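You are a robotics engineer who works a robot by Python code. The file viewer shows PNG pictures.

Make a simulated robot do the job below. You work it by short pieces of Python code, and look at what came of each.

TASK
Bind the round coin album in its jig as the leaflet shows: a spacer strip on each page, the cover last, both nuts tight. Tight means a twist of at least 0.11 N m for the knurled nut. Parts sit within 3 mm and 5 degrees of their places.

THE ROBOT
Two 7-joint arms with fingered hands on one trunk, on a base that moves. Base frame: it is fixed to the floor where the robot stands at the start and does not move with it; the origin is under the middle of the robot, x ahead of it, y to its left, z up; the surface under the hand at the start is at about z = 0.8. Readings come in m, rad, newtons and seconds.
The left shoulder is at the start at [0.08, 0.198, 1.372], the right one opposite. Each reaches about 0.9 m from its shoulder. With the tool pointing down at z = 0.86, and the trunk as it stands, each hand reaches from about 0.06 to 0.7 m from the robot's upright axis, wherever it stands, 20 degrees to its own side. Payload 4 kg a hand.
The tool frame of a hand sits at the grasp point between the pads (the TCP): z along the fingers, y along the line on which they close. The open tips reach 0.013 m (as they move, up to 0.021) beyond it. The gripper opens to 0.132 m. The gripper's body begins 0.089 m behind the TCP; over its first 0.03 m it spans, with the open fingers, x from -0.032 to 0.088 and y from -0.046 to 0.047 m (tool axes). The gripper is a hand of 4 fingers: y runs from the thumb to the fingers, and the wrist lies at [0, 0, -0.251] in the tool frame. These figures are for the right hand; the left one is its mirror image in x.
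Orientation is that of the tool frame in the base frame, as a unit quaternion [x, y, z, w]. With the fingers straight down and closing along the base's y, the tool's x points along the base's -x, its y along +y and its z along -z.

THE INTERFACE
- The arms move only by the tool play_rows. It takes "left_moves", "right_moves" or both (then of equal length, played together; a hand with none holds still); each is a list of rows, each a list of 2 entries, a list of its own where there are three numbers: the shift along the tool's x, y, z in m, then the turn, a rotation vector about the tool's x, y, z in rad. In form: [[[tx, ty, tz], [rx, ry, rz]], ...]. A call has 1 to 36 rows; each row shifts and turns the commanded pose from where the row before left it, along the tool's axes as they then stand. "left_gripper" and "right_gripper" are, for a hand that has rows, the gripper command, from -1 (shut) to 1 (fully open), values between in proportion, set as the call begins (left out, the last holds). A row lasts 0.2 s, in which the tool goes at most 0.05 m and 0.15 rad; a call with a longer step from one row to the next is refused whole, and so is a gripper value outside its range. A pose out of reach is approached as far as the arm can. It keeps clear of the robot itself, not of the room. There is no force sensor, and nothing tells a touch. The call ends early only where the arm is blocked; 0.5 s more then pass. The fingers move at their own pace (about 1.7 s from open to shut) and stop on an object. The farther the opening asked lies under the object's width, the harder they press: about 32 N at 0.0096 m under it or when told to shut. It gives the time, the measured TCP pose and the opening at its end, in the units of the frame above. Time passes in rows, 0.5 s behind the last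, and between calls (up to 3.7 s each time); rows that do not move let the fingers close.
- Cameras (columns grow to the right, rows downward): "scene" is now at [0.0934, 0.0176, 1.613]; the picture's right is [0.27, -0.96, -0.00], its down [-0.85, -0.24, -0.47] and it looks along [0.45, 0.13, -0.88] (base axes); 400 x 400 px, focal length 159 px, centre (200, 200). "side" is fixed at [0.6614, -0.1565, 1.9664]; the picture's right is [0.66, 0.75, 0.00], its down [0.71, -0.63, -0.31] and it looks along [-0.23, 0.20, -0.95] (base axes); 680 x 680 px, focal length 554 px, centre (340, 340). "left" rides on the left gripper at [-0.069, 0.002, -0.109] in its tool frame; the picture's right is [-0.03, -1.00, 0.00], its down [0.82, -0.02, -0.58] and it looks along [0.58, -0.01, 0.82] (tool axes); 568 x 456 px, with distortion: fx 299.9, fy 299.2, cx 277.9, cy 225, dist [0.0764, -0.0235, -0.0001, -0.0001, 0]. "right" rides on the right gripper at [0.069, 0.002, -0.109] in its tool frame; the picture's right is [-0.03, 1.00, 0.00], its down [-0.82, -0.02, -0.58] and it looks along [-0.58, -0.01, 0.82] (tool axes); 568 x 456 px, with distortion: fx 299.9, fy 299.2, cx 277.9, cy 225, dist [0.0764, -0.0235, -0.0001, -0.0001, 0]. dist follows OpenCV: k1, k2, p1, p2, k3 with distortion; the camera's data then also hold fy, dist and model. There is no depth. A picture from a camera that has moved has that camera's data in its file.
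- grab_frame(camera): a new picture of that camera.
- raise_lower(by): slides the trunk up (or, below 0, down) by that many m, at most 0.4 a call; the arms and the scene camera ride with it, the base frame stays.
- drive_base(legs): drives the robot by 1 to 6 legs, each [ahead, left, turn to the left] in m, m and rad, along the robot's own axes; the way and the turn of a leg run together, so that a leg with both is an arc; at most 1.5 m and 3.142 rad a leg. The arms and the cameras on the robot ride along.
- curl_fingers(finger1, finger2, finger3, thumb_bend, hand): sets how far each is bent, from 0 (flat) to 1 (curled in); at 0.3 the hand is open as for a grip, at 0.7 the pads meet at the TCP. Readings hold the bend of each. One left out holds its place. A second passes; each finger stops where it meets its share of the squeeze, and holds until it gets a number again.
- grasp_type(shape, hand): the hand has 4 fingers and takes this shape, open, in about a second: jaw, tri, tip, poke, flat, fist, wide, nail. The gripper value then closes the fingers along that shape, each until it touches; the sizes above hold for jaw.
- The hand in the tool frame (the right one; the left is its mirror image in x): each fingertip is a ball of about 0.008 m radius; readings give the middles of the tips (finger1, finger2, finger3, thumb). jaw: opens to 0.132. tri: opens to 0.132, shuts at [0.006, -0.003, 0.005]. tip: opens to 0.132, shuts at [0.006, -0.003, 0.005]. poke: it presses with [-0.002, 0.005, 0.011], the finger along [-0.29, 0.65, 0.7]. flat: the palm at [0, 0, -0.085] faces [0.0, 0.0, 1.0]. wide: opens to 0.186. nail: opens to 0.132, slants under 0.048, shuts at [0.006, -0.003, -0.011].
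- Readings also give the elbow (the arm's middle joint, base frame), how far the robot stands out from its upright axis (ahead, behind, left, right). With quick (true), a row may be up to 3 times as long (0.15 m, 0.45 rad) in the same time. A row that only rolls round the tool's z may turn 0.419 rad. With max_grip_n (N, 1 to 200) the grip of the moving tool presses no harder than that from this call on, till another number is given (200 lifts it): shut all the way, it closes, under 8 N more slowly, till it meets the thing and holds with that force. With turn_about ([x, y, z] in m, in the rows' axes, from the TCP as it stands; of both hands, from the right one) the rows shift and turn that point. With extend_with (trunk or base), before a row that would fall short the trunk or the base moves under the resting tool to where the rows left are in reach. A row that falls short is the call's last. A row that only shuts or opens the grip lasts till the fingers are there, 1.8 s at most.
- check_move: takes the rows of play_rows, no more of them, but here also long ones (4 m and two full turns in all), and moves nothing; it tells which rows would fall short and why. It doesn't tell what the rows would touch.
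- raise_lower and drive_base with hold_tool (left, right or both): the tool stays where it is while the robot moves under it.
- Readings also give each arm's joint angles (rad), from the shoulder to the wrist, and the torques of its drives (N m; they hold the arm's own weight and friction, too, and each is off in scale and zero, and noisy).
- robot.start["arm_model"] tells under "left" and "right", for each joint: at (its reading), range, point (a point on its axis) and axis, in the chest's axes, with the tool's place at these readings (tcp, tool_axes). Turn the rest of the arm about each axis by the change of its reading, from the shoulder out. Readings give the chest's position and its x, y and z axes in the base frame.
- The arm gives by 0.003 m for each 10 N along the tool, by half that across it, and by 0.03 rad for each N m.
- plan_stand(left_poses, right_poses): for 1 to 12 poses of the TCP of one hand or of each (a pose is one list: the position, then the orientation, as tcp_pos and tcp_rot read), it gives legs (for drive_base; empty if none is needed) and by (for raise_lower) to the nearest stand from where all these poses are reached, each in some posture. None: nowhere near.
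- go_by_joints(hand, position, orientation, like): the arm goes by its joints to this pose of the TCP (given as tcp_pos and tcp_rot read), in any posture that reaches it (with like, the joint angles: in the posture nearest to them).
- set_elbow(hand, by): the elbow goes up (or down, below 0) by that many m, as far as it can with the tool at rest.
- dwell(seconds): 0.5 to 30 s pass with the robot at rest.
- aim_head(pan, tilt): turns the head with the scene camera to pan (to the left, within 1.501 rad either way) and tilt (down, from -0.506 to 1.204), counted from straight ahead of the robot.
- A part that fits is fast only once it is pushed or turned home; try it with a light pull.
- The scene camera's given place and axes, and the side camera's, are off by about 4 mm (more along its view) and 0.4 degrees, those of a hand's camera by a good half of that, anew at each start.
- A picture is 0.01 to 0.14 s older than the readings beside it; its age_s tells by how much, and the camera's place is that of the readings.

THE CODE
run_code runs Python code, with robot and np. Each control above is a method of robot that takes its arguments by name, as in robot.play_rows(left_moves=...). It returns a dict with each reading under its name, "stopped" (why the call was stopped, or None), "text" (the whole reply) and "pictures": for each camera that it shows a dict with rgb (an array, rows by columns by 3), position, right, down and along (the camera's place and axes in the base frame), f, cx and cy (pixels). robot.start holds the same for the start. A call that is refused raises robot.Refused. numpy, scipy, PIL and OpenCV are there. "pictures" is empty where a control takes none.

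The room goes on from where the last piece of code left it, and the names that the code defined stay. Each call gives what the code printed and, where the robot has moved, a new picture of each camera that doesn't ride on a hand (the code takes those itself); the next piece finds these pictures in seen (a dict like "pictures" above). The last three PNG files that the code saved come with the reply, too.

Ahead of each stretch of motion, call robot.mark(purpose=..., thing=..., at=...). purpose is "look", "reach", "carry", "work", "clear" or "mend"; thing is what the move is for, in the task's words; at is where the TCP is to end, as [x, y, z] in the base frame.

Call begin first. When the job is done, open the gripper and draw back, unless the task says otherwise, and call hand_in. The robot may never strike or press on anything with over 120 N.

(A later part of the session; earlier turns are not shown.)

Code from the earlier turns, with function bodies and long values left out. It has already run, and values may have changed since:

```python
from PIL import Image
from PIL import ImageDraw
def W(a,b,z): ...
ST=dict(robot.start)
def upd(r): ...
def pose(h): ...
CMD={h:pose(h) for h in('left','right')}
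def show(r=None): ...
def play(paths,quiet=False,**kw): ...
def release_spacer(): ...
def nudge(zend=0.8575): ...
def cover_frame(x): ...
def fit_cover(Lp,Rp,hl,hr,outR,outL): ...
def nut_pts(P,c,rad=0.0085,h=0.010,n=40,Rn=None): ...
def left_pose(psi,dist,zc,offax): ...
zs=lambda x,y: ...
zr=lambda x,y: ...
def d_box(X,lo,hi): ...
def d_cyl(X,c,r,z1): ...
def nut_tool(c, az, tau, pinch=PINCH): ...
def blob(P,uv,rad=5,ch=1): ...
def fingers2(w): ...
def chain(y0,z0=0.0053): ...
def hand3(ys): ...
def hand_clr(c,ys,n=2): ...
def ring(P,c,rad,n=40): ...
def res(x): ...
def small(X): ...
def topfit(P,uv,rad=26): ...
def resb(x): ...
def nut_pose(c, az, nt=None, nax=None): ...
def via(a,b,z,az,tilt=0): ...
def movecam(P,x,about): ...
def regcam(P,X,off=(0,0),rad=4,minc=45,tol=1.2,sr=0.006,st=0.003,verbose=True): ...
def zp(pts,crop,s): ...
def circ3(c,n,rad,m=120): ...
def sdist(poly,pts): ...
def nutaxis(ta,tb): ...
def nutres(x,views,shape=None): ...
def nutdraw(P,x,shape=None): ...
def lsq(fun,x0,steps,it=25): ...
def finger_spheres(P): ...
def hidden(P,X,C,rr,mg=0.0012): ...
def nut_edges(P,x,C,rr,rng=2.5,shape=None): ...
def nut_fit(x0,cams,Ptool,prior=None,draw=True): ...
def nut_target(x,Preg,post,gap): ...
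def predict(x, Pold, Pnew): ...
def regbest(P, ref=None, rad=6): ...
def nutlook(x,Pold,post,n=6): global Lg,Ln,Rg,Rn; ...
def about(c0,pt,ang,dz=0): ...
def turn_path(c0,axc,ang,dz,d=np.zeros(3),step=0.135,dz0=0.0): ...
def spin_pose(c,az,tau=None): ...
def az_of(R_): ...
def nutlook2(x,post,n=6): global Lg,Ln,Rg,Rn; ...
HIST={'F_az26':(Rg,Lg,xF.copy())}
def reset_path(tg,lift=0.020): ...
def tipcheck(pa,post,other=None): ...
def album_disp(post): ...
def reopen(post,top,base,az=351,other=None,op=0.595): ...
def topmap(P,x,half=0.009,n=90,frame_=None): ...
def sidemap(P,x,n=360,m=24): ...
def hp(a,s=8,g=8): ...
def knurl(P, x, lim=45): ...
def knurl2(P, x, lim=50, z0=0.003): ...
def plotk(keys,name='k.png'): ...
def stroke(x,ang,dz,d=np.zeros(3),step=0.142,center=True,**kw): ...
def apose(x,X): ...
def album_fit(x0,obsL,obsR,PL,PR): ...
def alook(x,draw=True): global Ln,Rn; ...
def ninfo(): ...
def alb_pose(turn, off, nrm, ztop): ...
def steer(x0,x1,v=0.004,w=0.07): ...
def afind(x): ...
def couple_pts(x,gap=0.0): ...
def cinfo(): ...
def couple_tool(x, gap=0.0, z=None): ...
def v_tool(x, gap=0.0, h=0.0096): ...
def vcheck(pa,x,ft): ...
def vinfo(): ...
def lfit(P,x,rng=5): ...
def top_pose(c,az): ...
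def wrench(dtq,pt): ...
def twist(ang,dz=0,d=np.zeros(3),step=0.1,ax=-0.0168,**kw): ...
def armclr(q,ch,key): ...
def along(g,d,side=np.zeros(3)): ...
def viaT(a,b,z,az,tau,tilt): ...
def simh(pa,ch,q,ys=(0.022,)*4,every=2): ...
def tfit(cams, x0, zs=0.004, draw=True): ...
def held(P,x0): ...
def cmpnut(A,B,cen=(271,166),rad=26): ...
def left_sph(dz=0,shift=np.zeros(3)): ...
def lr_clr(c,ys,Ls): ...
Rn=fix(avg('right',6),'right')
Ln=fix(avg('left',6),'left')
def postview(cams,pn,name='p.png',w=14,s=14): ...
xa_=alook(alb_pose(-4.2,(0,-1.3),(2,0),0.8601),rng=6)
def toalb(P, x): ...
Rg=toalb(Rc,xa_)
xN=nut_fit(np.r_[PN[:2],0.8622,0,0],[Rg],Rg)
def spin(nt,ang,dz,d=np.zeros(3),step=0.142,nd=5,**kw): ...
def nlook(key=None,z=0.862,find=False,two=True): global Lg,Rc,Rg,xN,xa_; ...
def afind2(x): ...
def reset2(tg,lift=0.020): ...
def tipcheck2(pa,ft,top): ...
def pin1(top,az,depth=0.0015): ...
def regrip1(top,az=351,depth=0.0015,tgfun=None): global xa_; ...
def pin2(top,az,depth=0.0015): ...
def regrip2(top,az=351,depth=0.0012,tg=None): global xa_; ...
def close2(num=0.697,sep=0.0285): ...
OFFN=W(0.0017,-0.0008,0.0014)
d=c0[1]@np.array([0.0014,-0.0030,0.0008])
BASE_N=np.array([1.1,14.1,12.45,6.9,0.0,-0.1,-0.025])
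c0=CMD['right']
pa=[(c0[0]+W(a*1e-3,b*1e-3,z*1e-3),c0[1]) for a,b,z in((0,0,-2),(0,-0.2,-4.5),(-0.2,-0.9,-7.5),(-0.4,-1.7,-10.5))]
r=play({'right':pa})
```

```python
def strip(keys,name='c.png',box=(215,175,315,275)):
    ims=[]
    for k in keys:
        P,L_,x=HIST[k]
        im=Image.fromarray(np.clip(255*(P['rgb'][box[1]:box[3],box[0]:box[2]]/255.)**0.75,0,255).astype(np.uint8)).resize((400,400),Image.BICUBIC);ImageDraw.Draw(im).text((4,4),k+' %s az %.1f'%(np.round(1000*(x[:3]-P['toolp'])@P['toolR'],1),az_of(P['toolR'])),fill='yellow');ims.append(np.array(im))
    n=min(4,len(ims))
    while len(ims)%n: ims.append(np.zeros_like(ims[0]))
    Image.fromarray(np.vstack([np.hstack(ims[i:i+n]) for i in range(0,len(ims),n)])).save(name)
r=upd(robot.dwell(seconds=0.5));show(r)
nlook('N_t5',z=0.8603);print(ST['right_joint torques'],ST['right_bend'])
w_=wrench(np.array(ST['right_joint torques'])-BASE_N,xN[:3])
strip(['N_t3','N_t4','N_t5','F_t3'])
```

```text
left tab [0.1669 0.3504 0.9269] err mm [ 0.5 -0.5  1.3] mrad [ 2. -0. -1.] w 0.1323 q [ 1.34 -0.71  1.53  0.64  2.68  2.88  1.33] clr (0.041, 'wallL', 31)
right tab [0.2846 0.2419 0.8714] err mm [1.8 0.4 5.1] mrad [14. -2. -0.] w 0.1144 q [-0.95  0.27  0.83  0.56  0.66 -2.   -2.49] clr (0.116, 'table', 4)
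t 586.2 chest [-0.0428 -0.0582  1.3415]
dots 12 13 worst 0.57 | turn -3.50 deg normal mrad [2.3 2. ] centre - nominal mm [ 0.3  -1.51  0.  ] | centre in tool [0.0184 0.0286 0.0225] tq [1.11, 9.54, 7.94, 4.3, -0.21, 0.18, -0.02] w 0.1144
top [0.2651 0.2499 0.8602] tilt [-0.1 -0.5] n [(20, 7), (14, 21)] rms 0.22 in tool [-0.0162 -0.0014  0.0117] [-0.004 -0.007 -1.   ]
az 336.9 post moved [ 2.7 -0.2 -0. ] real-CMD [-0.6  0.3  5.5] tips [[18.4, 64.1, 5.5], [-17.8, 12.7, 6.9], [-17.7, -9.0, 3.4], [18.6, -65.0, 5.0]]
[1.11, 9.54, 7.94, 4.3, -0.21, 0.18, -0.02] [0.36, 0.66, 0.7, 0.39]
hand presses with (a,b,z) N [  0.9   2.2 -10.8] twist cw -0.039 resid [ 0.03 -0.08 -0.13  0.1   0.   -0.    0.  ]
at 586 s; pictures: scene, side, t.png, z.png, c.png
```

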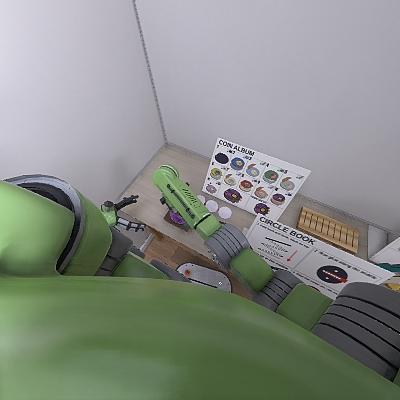

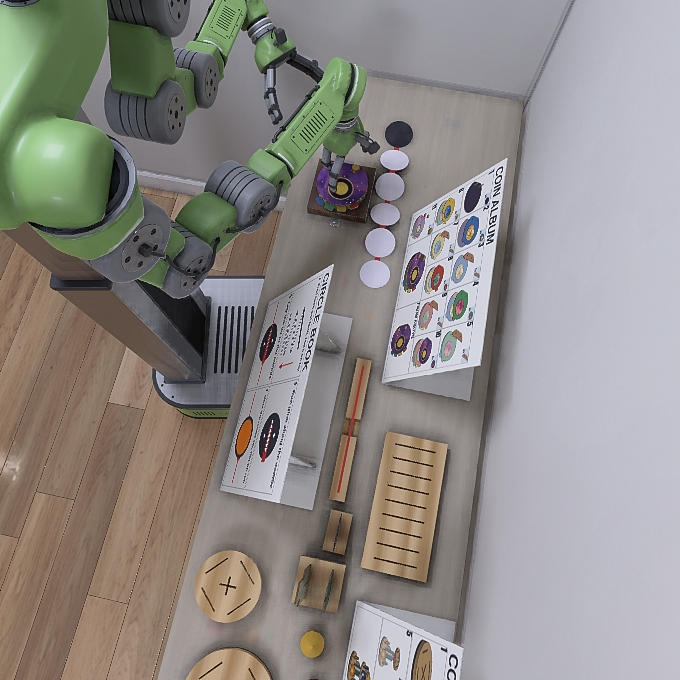

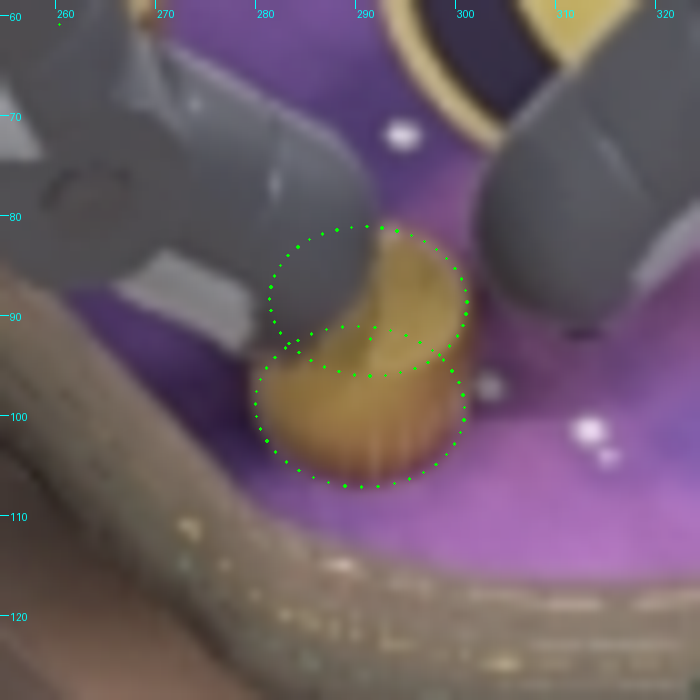

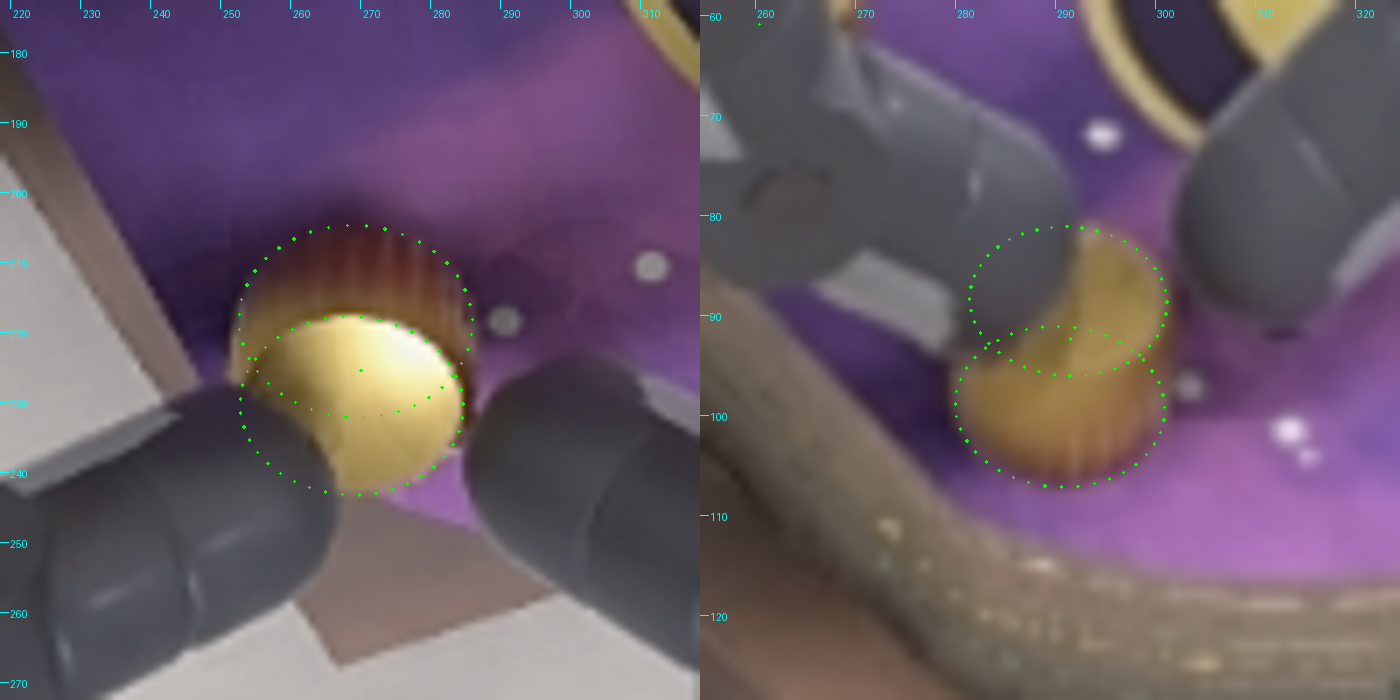

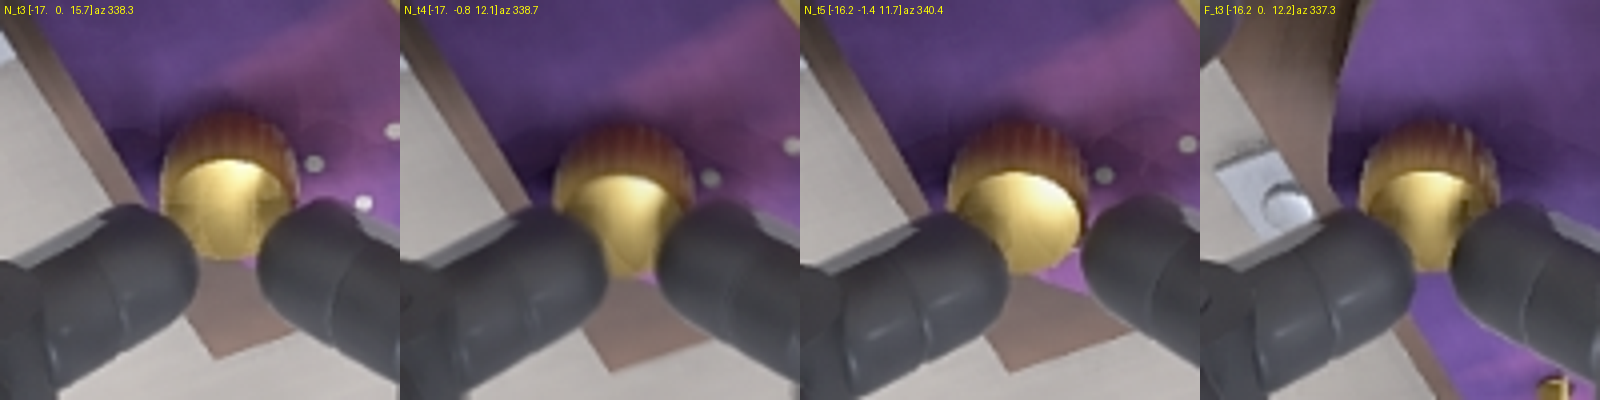

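```python
r=play({'right':[CMD['right']]},quiet=True,max_grip_n=200)
print(ST['time'],ST['right_fingertips'][1:3],ST['right_bend'],ST['right_joint torques'],ST['right_shape'])
for i in range(3):
    r=upd(robot.dwell(seconds=0.5));print(ST['time'],ST['right_fingertips'][1:3],ST['right_bend'],ST['right_joint torques'])
nlook('N_t6',z=0.8603)
w_=wrench(np.array(ST['right_joint torques'])-BASE_N,xN[:3])
strip(['N_t3','N_t4','N_t5','N_t6'])
```

```text
587.1 [[-0.0173, 0.0117, 0.0062], [-0.0187, -0.009, 0.0039]] [0.36, 0.67, 0.7, 0.39] [0.95, 8.68, 7.15, 3.48, -0.19, -0.37, 0.0] fingers
587.8 [[-0.0174, 0.0111, 0.005], [-0.0187, -0.009, 0.0039]] [0.36, 0.69, 0.7, 0.39] [1.34, 8.54, 6.99, 3.68, -0.28, -0.21, -0.02]
588.5 [[-0.0174, 0.0111, 0.005], [-0.0178, -0.0114, 0.0046]] [0.36, 0.68, 0.69, 0.39] [0.72, 8.83, 7.32, 3.58, -0.15, 0.22, 0.03]
589.1 [[-0.0174, 0.0111, 0.005], [-0.0178, -0.0114, 0.0046]] [0.36, 0.68, 0.69, 0.39] [0.98, 9.13, 7.0, 3.54, -0.24, -0.23, 0.0]
dots 15 14 worst 0.77 | turn -3.60 deg normal mrad [1.9 1.5] centre - nominal mm [ 0.05 -1.54  0.02] | centre in tool [0.0185 0.0296 0.0234] tq [0.98, 9.13, 7.0, 3.54, -0.24, -0.23, 0.0] w 0.1144
top [0.2651 0.2502 0.8602] tilt [-0.8 -0.7] n [(19, 7), (14, 19)] rms 0.31 in tool [-0.0161 -0.0008  0.013 ] [-0.018 -0.004 -1.   ]
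az 336.8 post moved [ 2.6 -0.2 -0. ] real-CMD [-0.6  1.   6.7] tips [[18.4, 64.1, 5.5], [-17.4, 11.1, 5.0], [-17.8, -11.4, 4.6], [18.6, -65.0, 5.0]]
hand presses with (a,b,z) N [  0.1   0.2 -10.9] twist cw 0.024 resid [-0.15  0.62 -0.31 -0.01 -0.01 -0.01  0.  ]
at 590 s; pictures: scene, side, t.png, z.png, c.png
```

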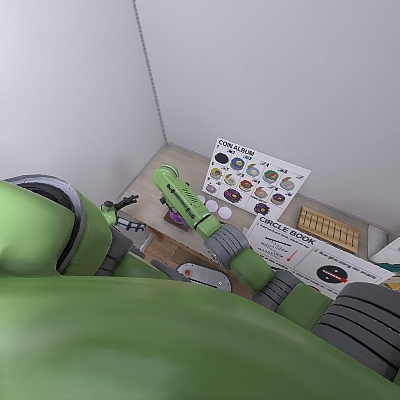

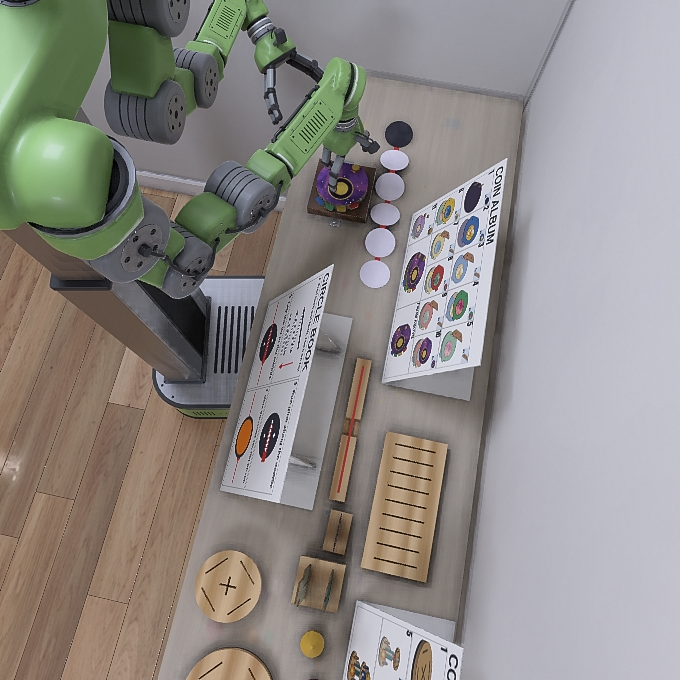

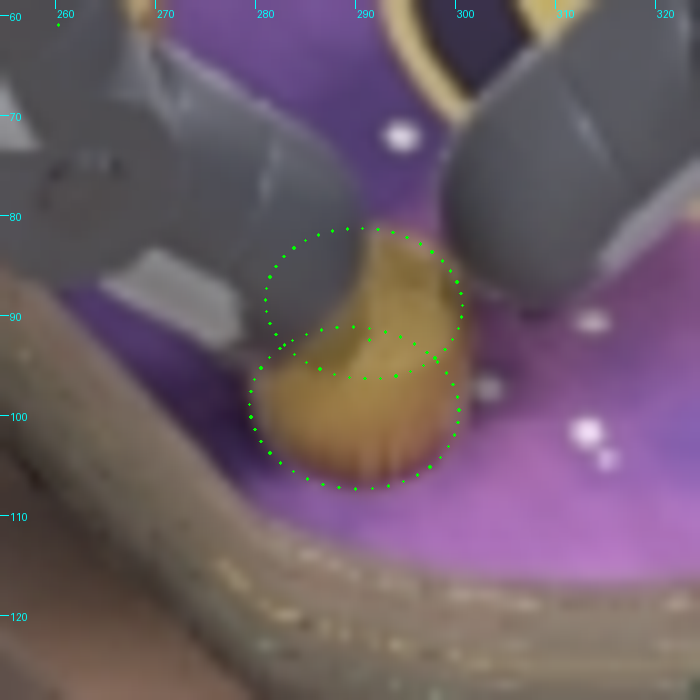

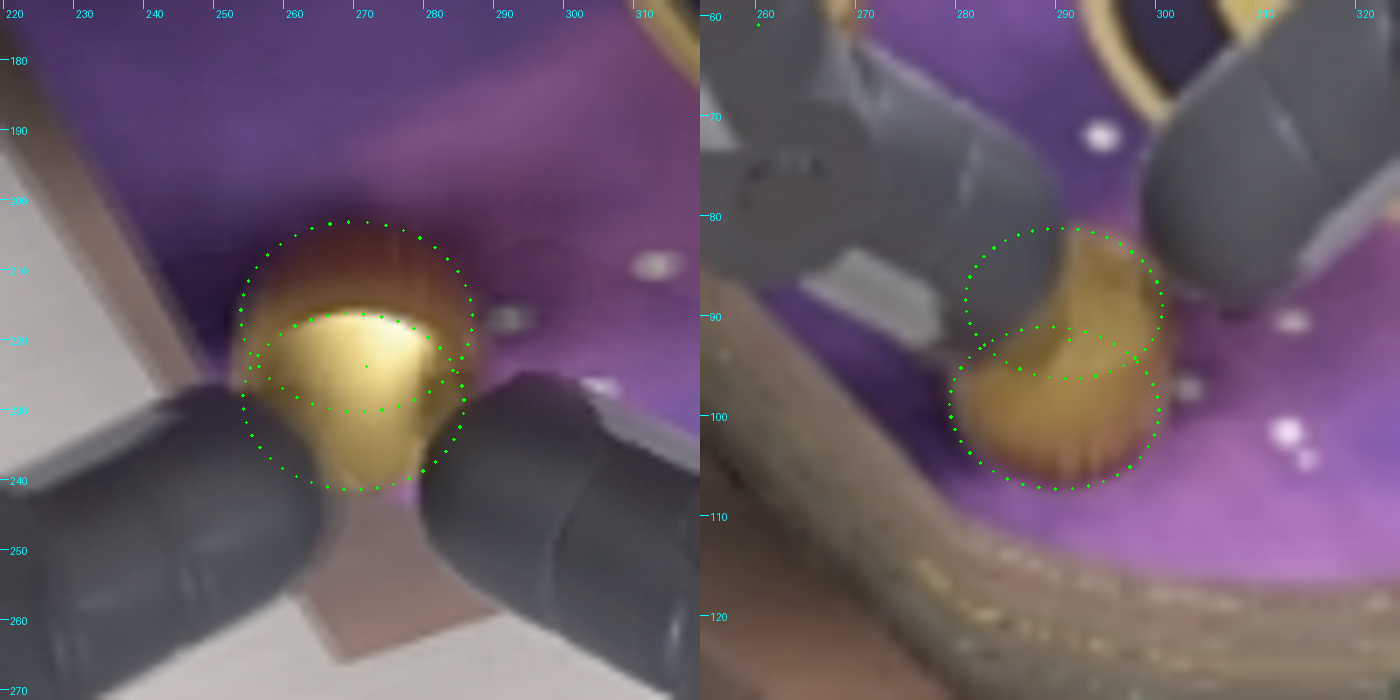

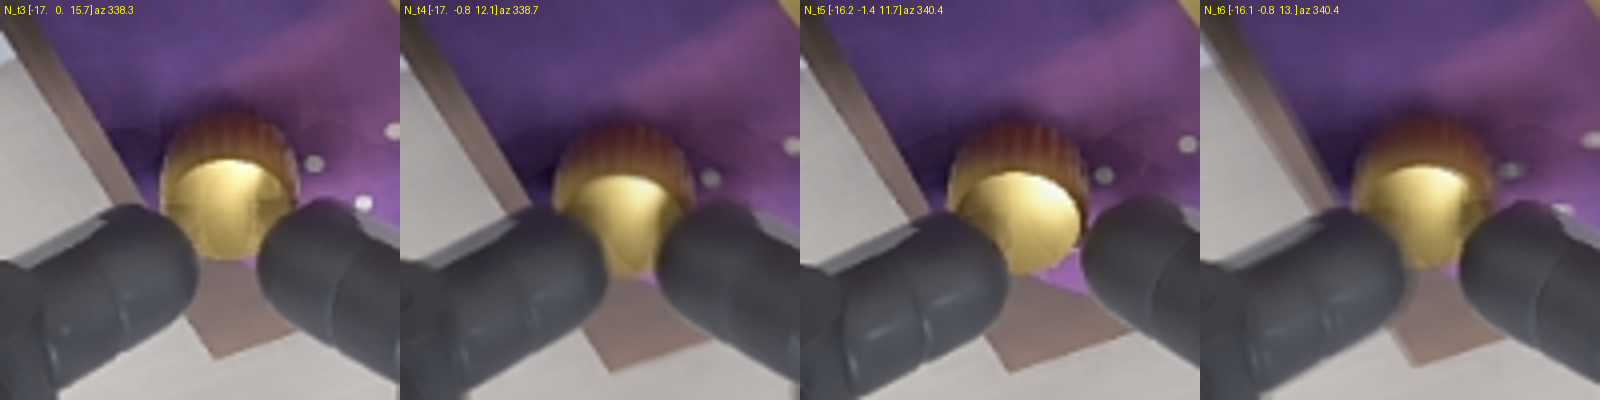

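```python
nlook('N_t7',z=0.8603)
def frames(n=6,cam='right',box=(215,175,315,275),name='f.png'):
    fr=[]
    for i in range(n):
        P=robot.grab_frame(camera=cam)['pictures'][cam]
        fr.append(np.array(Image.fromarray(np.clip(255*(P['rgb'][box[1]:box[3],box[0]:box[2]]/255.)**0.75,0,255).astype(np.uint8)).resize((400,400),Image.BICUBIC)))
    Image.fromarray(np.vstack([np.hstack(fr[:n//2]),np.hstack(fr[n//2:])])).save(name)
nt=(xN[:3]-Rg['toolp'])@Rg['toolR']
d=CMD['right'][1]@np.array([0.0008,0,0])
r=spin(np.array([-0.0175,0,0.013]),22.5,0,d,step=0.1)
print(ST['right_fingertips'][1:3],ST['right_bend'],ST['right_joint torques'])
frames(8)
```

```text
dots 15 15 worst 0.95 | turn -3.59 deg normal mrad [2.  1.1] centre - nominal mm [ 0.02 -1.51  0.06] | centre in tool [0.0185 0.029  0.0235] tq [0.98, 9.13, 7.0, 3.54, -0.24, -0.23, 0.0] w 0.1144
top [0.2652 0.2499 0.8602] tilt [-1.1  0.1] n [(21, 14), (14, 21)] rms 0.29 in tool [-0.016  -0.0011  0.013 ] [-0.028 -0.014 -1.   ]
az 336.8 post moved [ 2.5 -0.2  0.1] real-CMD [-0.8  0.6  6.8] tips [[18.4, 64.1, 5.5], [-17.4, 11.1, 5.0], [-17.8, -11.4, 4.6], [18.6, -65.0, 5.0]]
left tab [0.167  0.3504 0.9271] err mm [ 0.6 -0.6  1.5] mrad [-3. -4. -1.] w 0.1323 q [ 1.34 -0.71  1.53  0.64  2.68  2.88  1.33] clr (0.042, 'wallL', 31)
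right tab [0.2824 0.2373 0.8724] err mm [2.7 1.7 6.1] mrad [19. -7.  8.] w 0.1144 q [-0.95  0.22  0.9   0.52  0.65 -1.98 -2.1 ] clr (0.116, 'table', 4)
t 591.7 chest [-0.0432 -0.0588  1.3424]
[[-0.0181, 0.0116, 0.0056], [-0.019, -0.008, 0.0033]] [0.36, 0.68, 0.7, 0.39] [1.48, 8.0, 6.71, 2.96, -0.38, -0.49, 0.01]
at 592 s; pictures: scene, side, t.png, z.png, f.png
```

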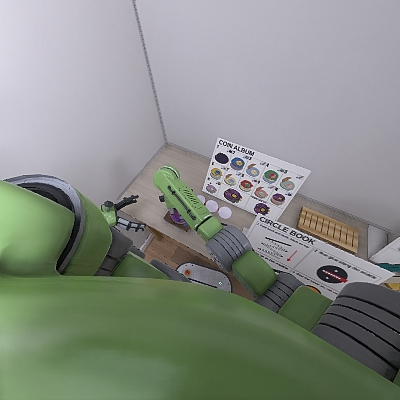

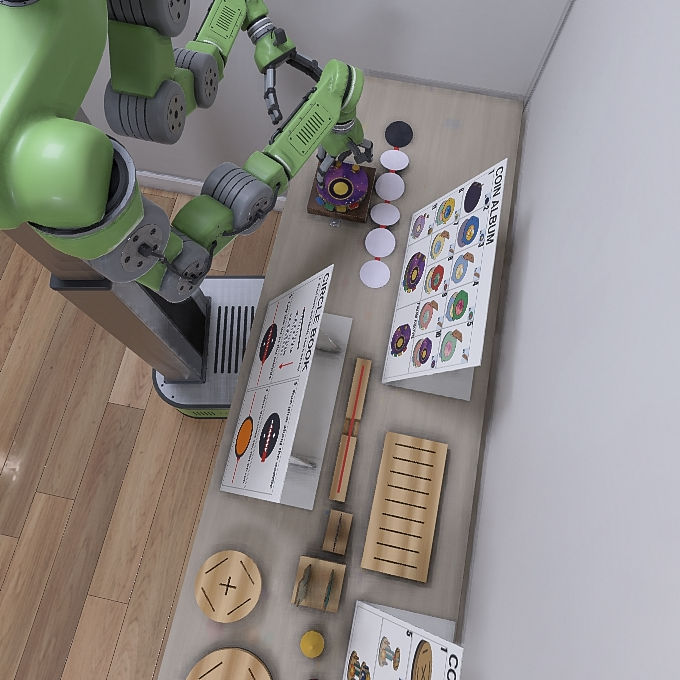

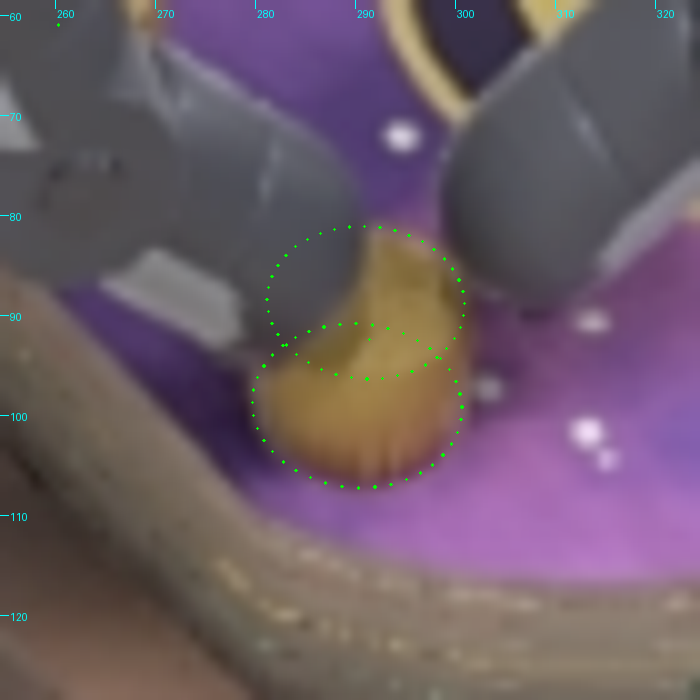

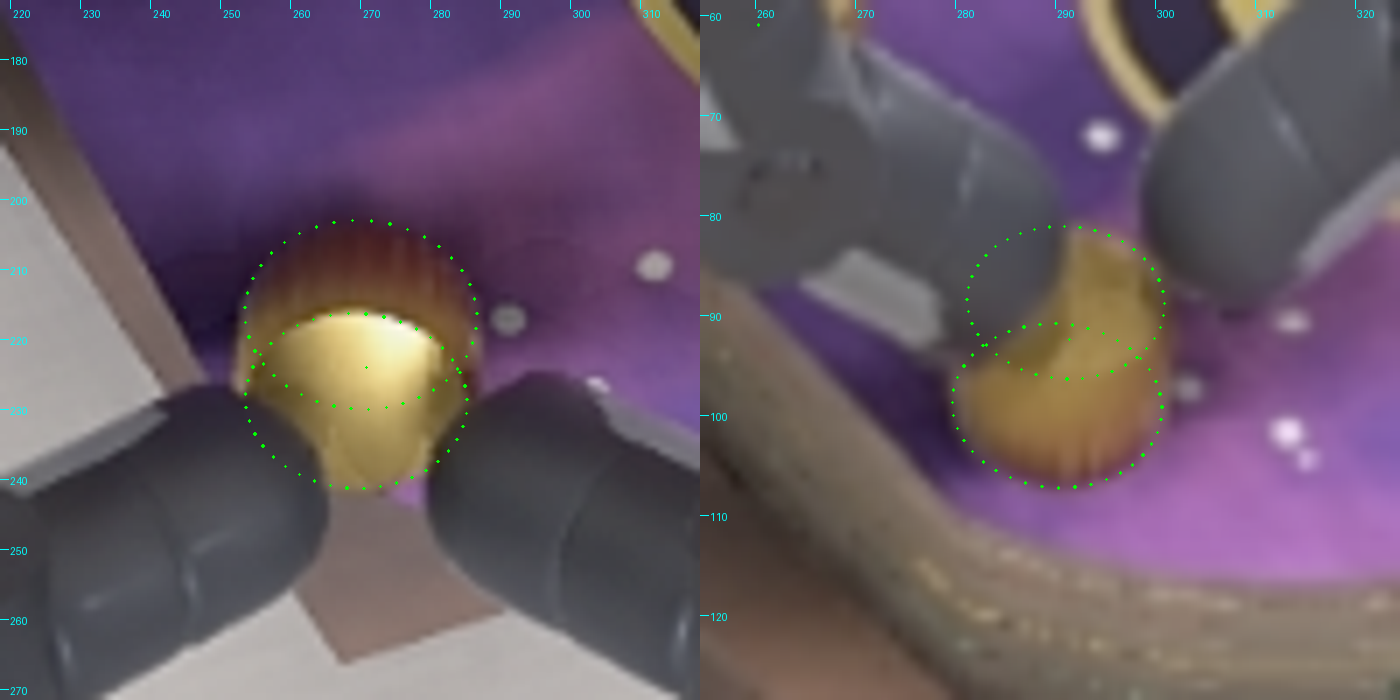

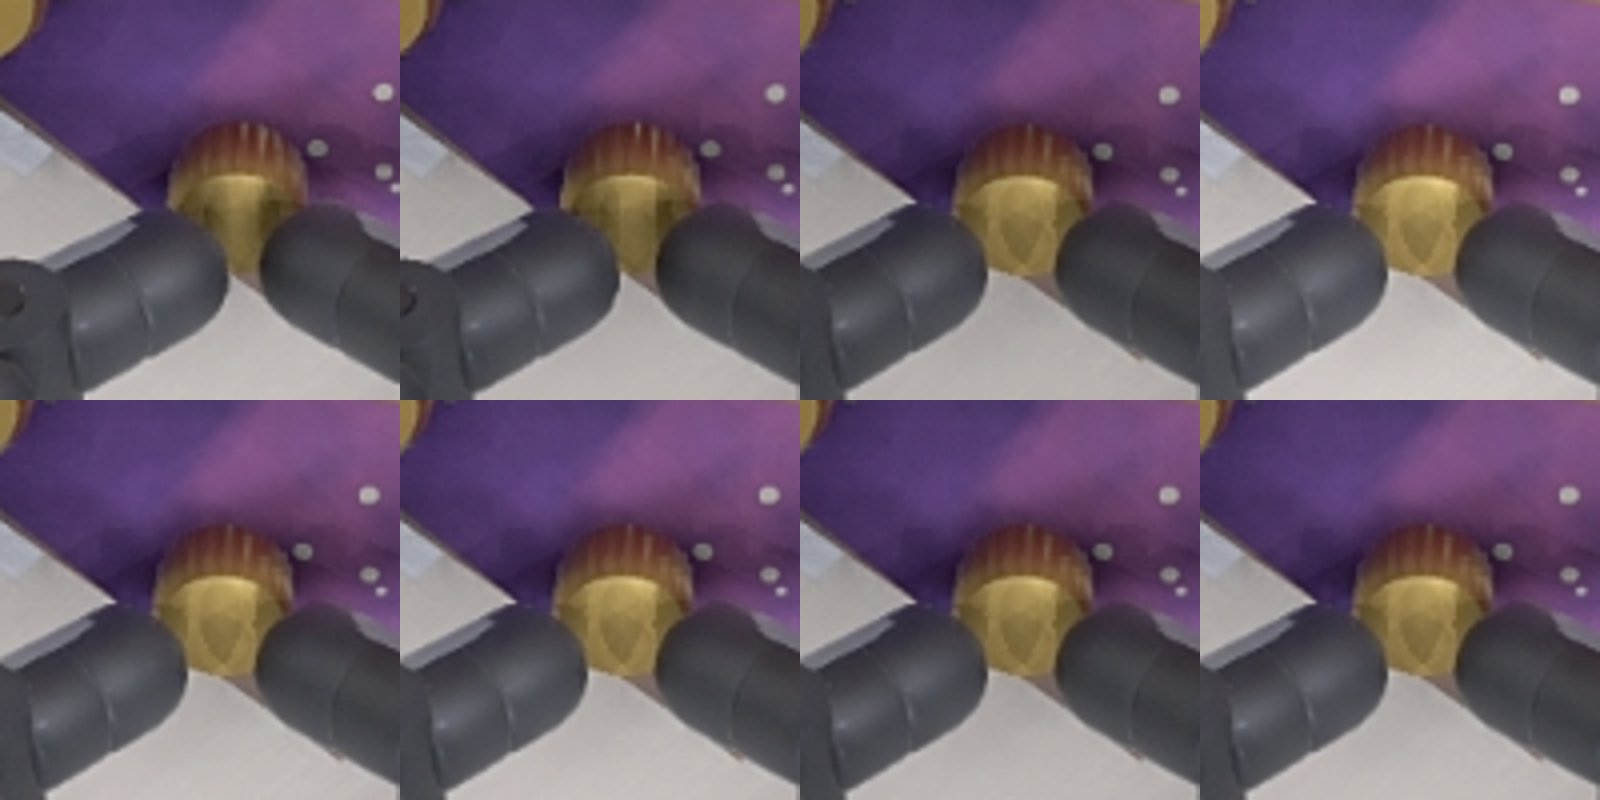

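```python
nlook('N_t8',z=0.8603)
plotk(['N_t3','N_t5','N_t7','N_t8'])
```

```text
dots 12 13 worst 0.82 | turn -3.70 deg normal mrad [0.7 3.5] centre - nominal mm [-0.04 -1.52 -0.06] | centre in tool [0.0261 0.0138 0.0236] tq [1.48, 8.0, 6.71, 2.96, -0.38, -0.49, 0.01] w 0.1144
top [0.2651 0.2498 0.8603] tilt [-0.1  0. ] n [(18, 17), (10, 16)] rms 0.26 in tool [-0.0172 -0.0007  0.0126] [-0.009 -0.016 -1.   ]
az 314.1 post moved [ 2.5 -0.1 -0.2] real-CMD [-0.6  1.1  6.3] tips [[18.4, 64.1, 5.5], [-18.1, 11.6, 5.6], [-19.0, -8.0, 3.3], [18.6, -65.0, 5.0]]
at 592 s; pictures: t.png, z.png, k.png
```

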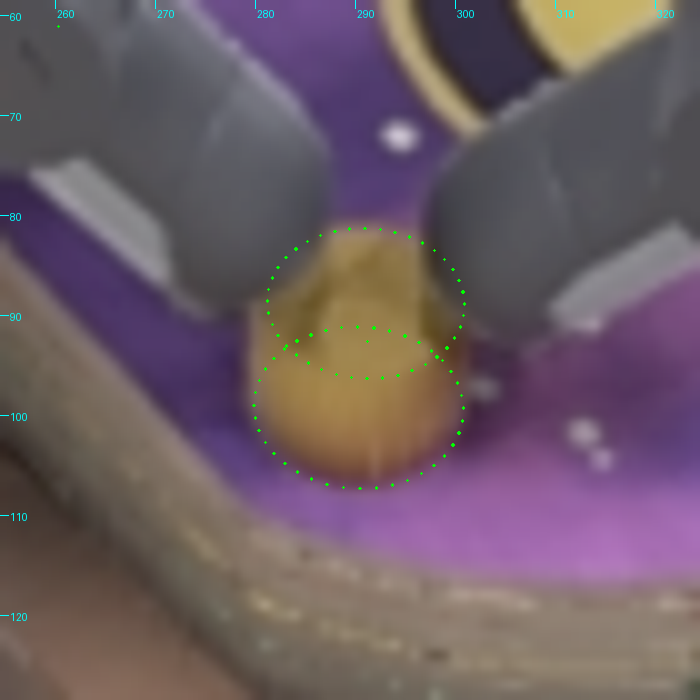

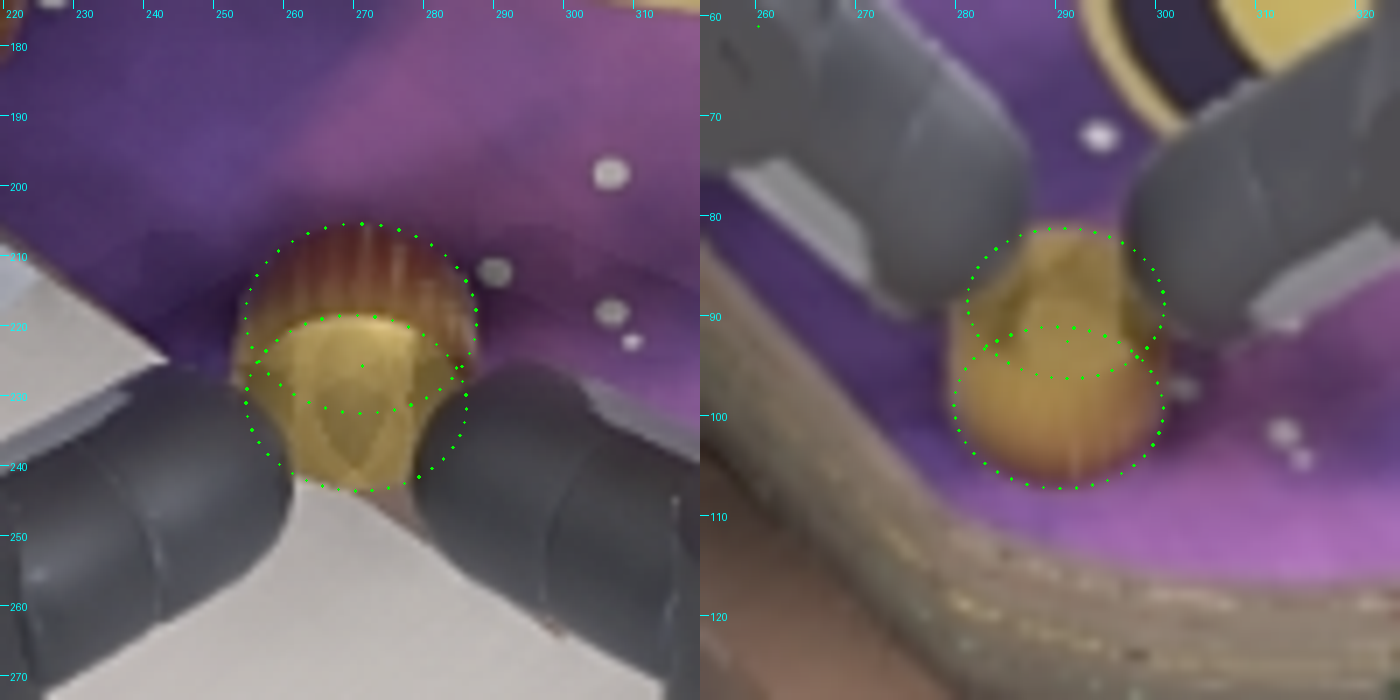

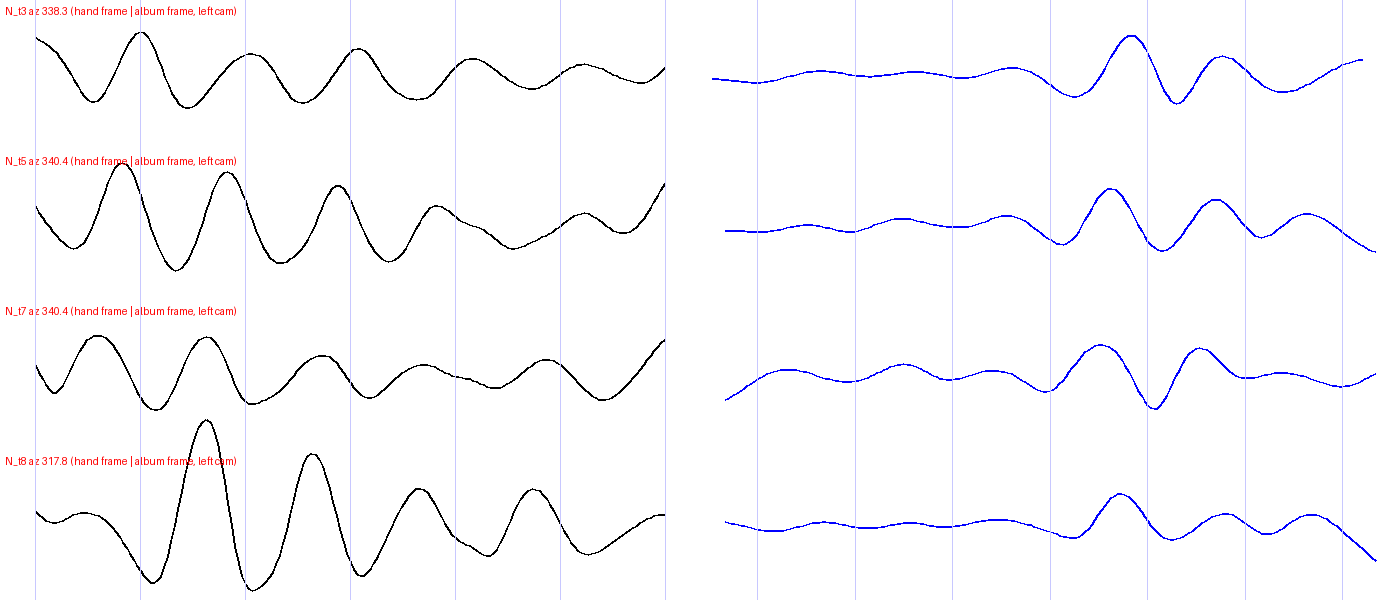

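```python
r=spin(np.array([-0.0176,0,0.013]),82.5,0.0004,step=0.142)
print(ST['right_fingertips'][1:3],ST['right_bend'],ST['right_joint torques'])
frames(8)
```

```text
left tab [0.1672 0.3509 0.9268] err mm [ 0.7 -0.   1.2] mrad [-1. -4. -2.] w 0.1323 q [ 1.34 -0.71  1.54  0.64  2.68  2.88  1.33] clr (0.04, 'wallL', 31)
right tab [0.2563 0.2333 0.8656] err mm [-0.2 -1.  -1.1] mrad [ 6. -6.  3.] w 0.1144 q [-1.    0.16  1.08  0.34  0.6  -1.9  -0.66] clr (0.11, 'table', 4)
t 595.1 chest [-0.0416 -0.0573  1.3418]
[[-0.018, 0.0138, 0.0064], [-0.0182, -0.0149, 0.0071]] [0.36, 0.66, 0.65, 0.39] [3.05, 13.83, 13.15, 7.53, -0.76, -0.28, 0.04]
at 595 s; pictures: scene, side, f.png
```

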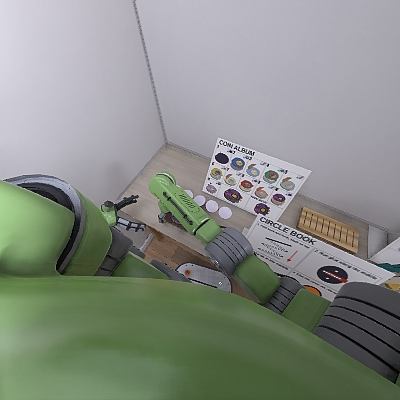

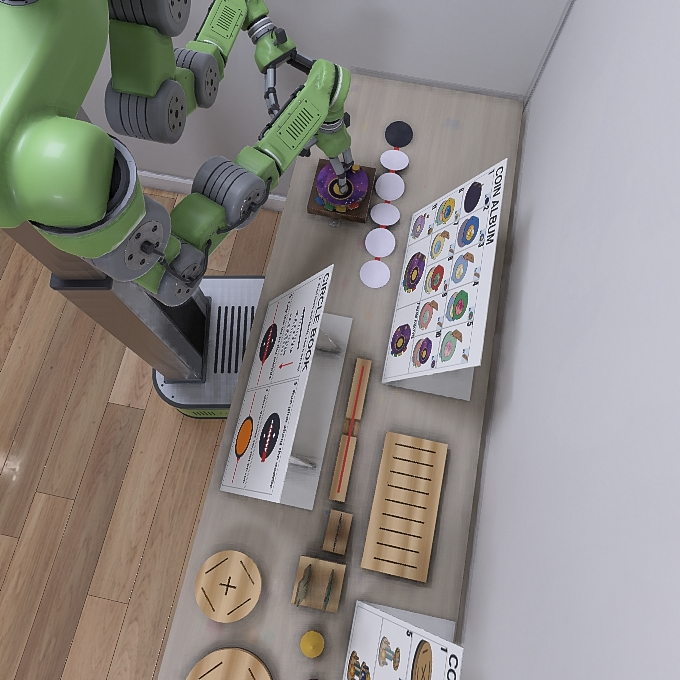

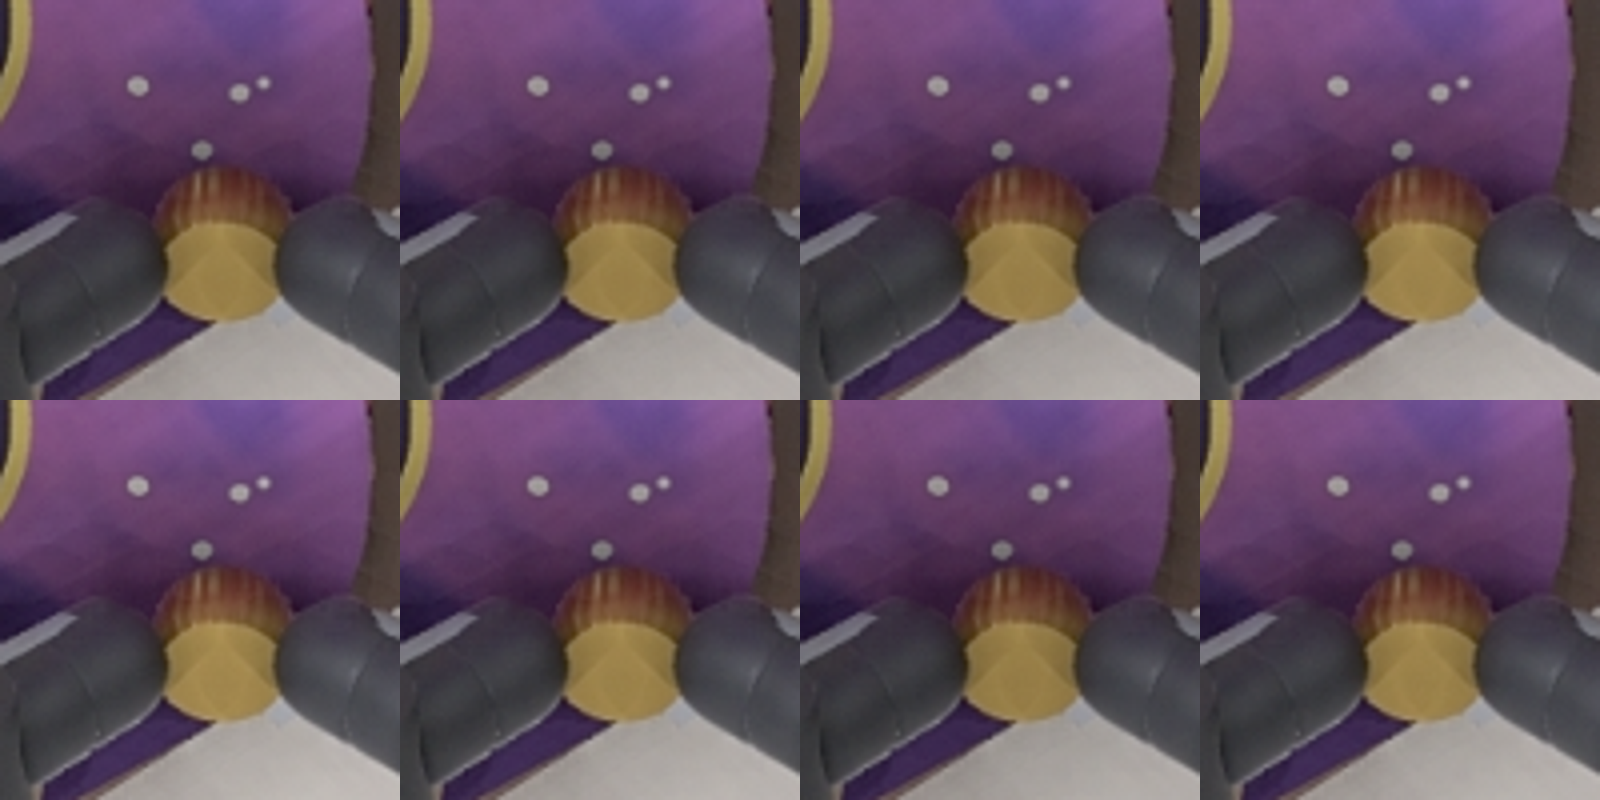

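```python
nlook('N_t9',z=0.8603)
plotk(['N_t7','N_t8','N_t9'])
```

```text
dots 1 14 worst 0.60 | turn -4.05 deg normal mrad [7.3 3.3] centre - nominal mm [7.89 1.16 1.81] | centre in tool [ 0.0009 -0.0415  0.0172] tq [3.05, 13.83, 13.15, 7.53, -0.76, -0.28, 0.04] w 0.1144
top [0.2656 0.2501 0.8593] tilt [ 0.4 -1. ] n [(25, 18), (0, 0)] rms 0.22 in tool [-0.0198 -0.0009  0.0066] [-0.003 -0.026 -1.   ]
az 231.7 post moved [10.8  2.7  1.8] real-CMD [6.8 3.5 0.9] tips [[18.4, 64.1, 5.5], [-18.0, 13.8, 6.4], [-18.2, -14.9, 7.1], [18.6, -65.0, 5.0]]
at 595 s; pictures: t.png, z.png, k.png
```

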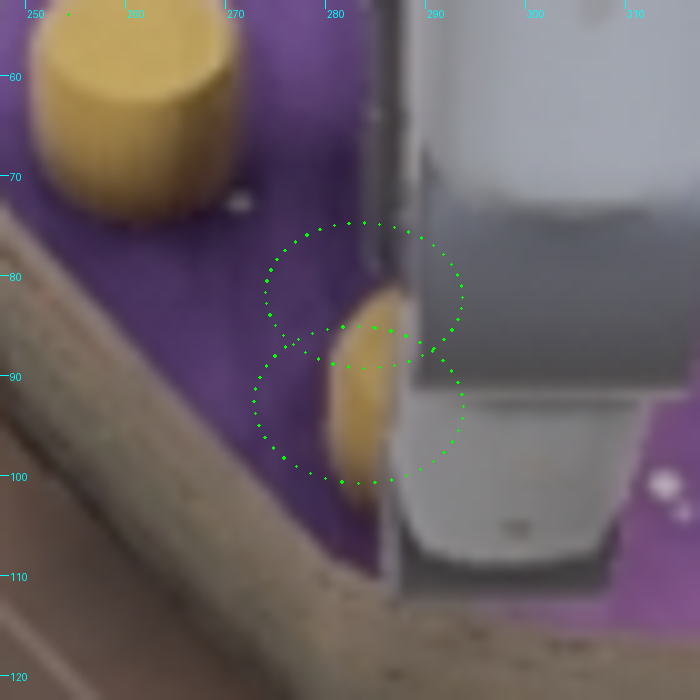

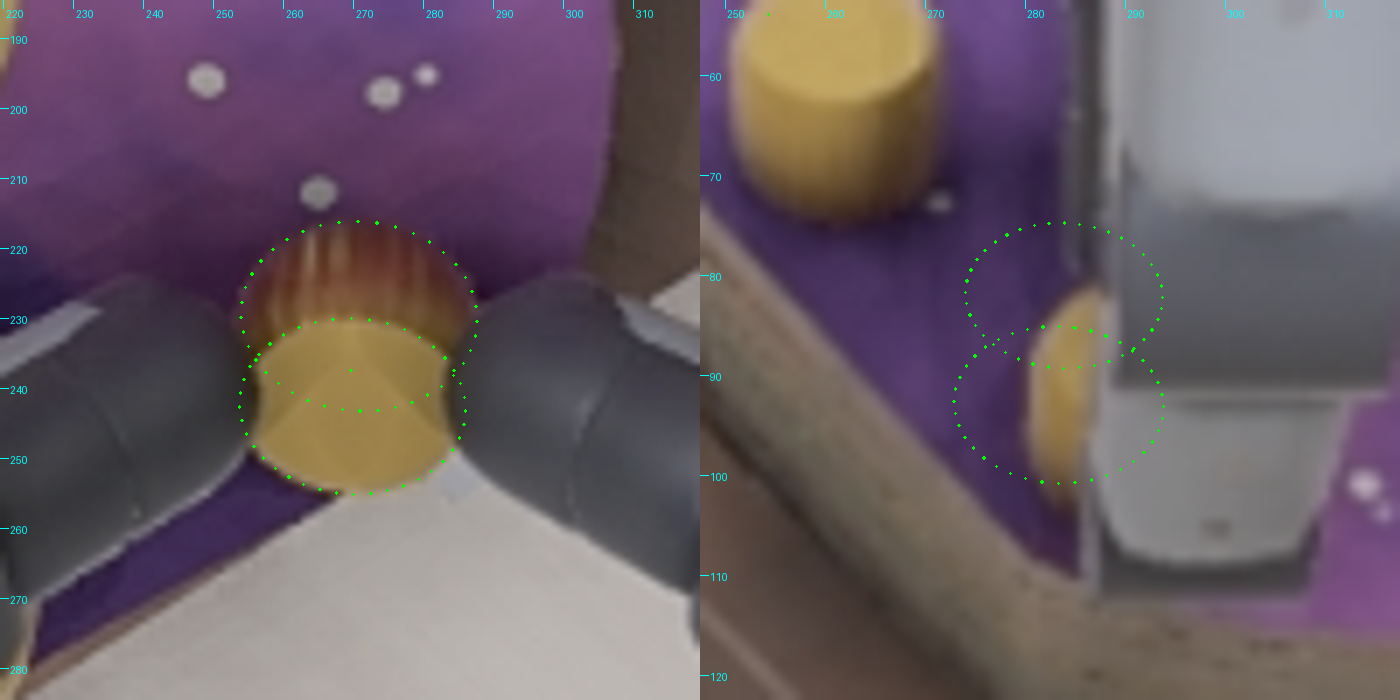

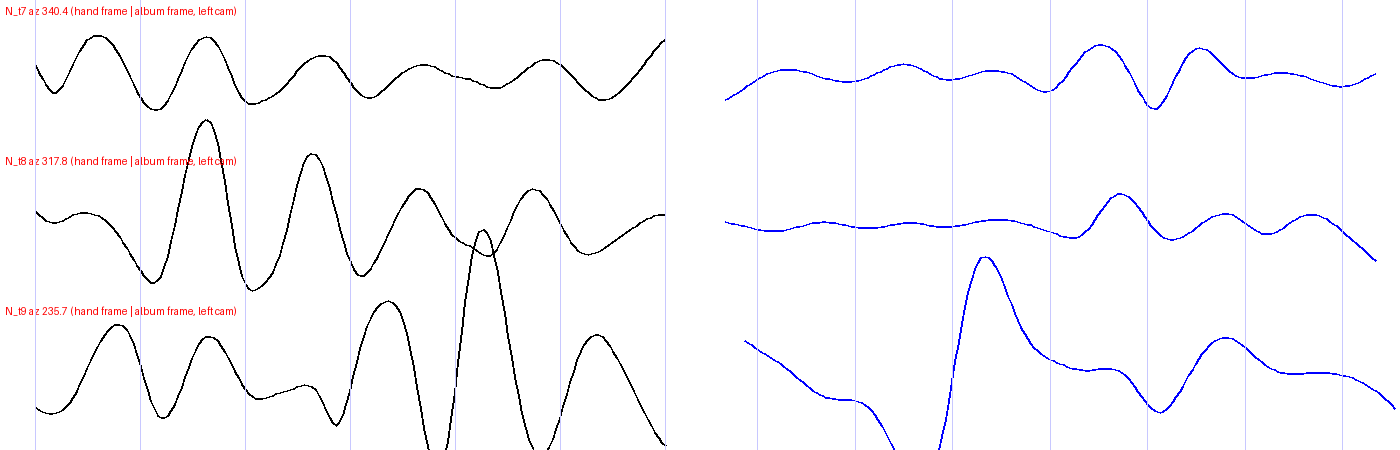

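```python
def tq(n=4):
    A=[ST['right_joint torques']]
    for i in range(n-1):
        upd(robot.dwell(seconds=0.5));A.append(ST['right_joint torques'])
    A=np.array(A);print('tq mean',np.round(A.mean(0),3),'J7',A[:,6]);return A.mean(0)
xa_bad=xa_.copy()
m=tq(4)
p,R_=pose('right');ntp=p+R_@np.array([-0.019,-0.0007,0.007])
w_=wrench(m-BASE_N,ntp);print('force in tool',np.round(w_[:3]@R_,1))
print(ST['right_fingertips'][1:3],ST['right_bend'])
print(OFFN)
Image.fromarray(Ln['rgb']).resize((1136,912),Image.BICUBIC).save('l.png')
Image.fromarray(Rn['rgb']).resize((1136,912),Image.BICUBIC).save('r.png')
```

```text
tq mean [ 2.978 14.028 13.278  7.552 -0.772 -0.268  0.055] J7 [0.04 0.06 0.05 0.07]
hand presses with (a,b,z) N [ 3.2 -0.2  0.7] twist cw 0.038 resid [ 0.27 -0.88  0.19  0.16  0.02  0.01 -0.  ]
force in tool [-1.8 -2.6 -0.7]
[[-0.018, 0.0138, 0.0064], [-0.0182, -0.0149, 0.0071]] [0.36, 0.66, 0.65, 0.39]
[0.0018 0.0004 0.0014]
at 597 s; pictures: scene, side, l.png, r.png
```

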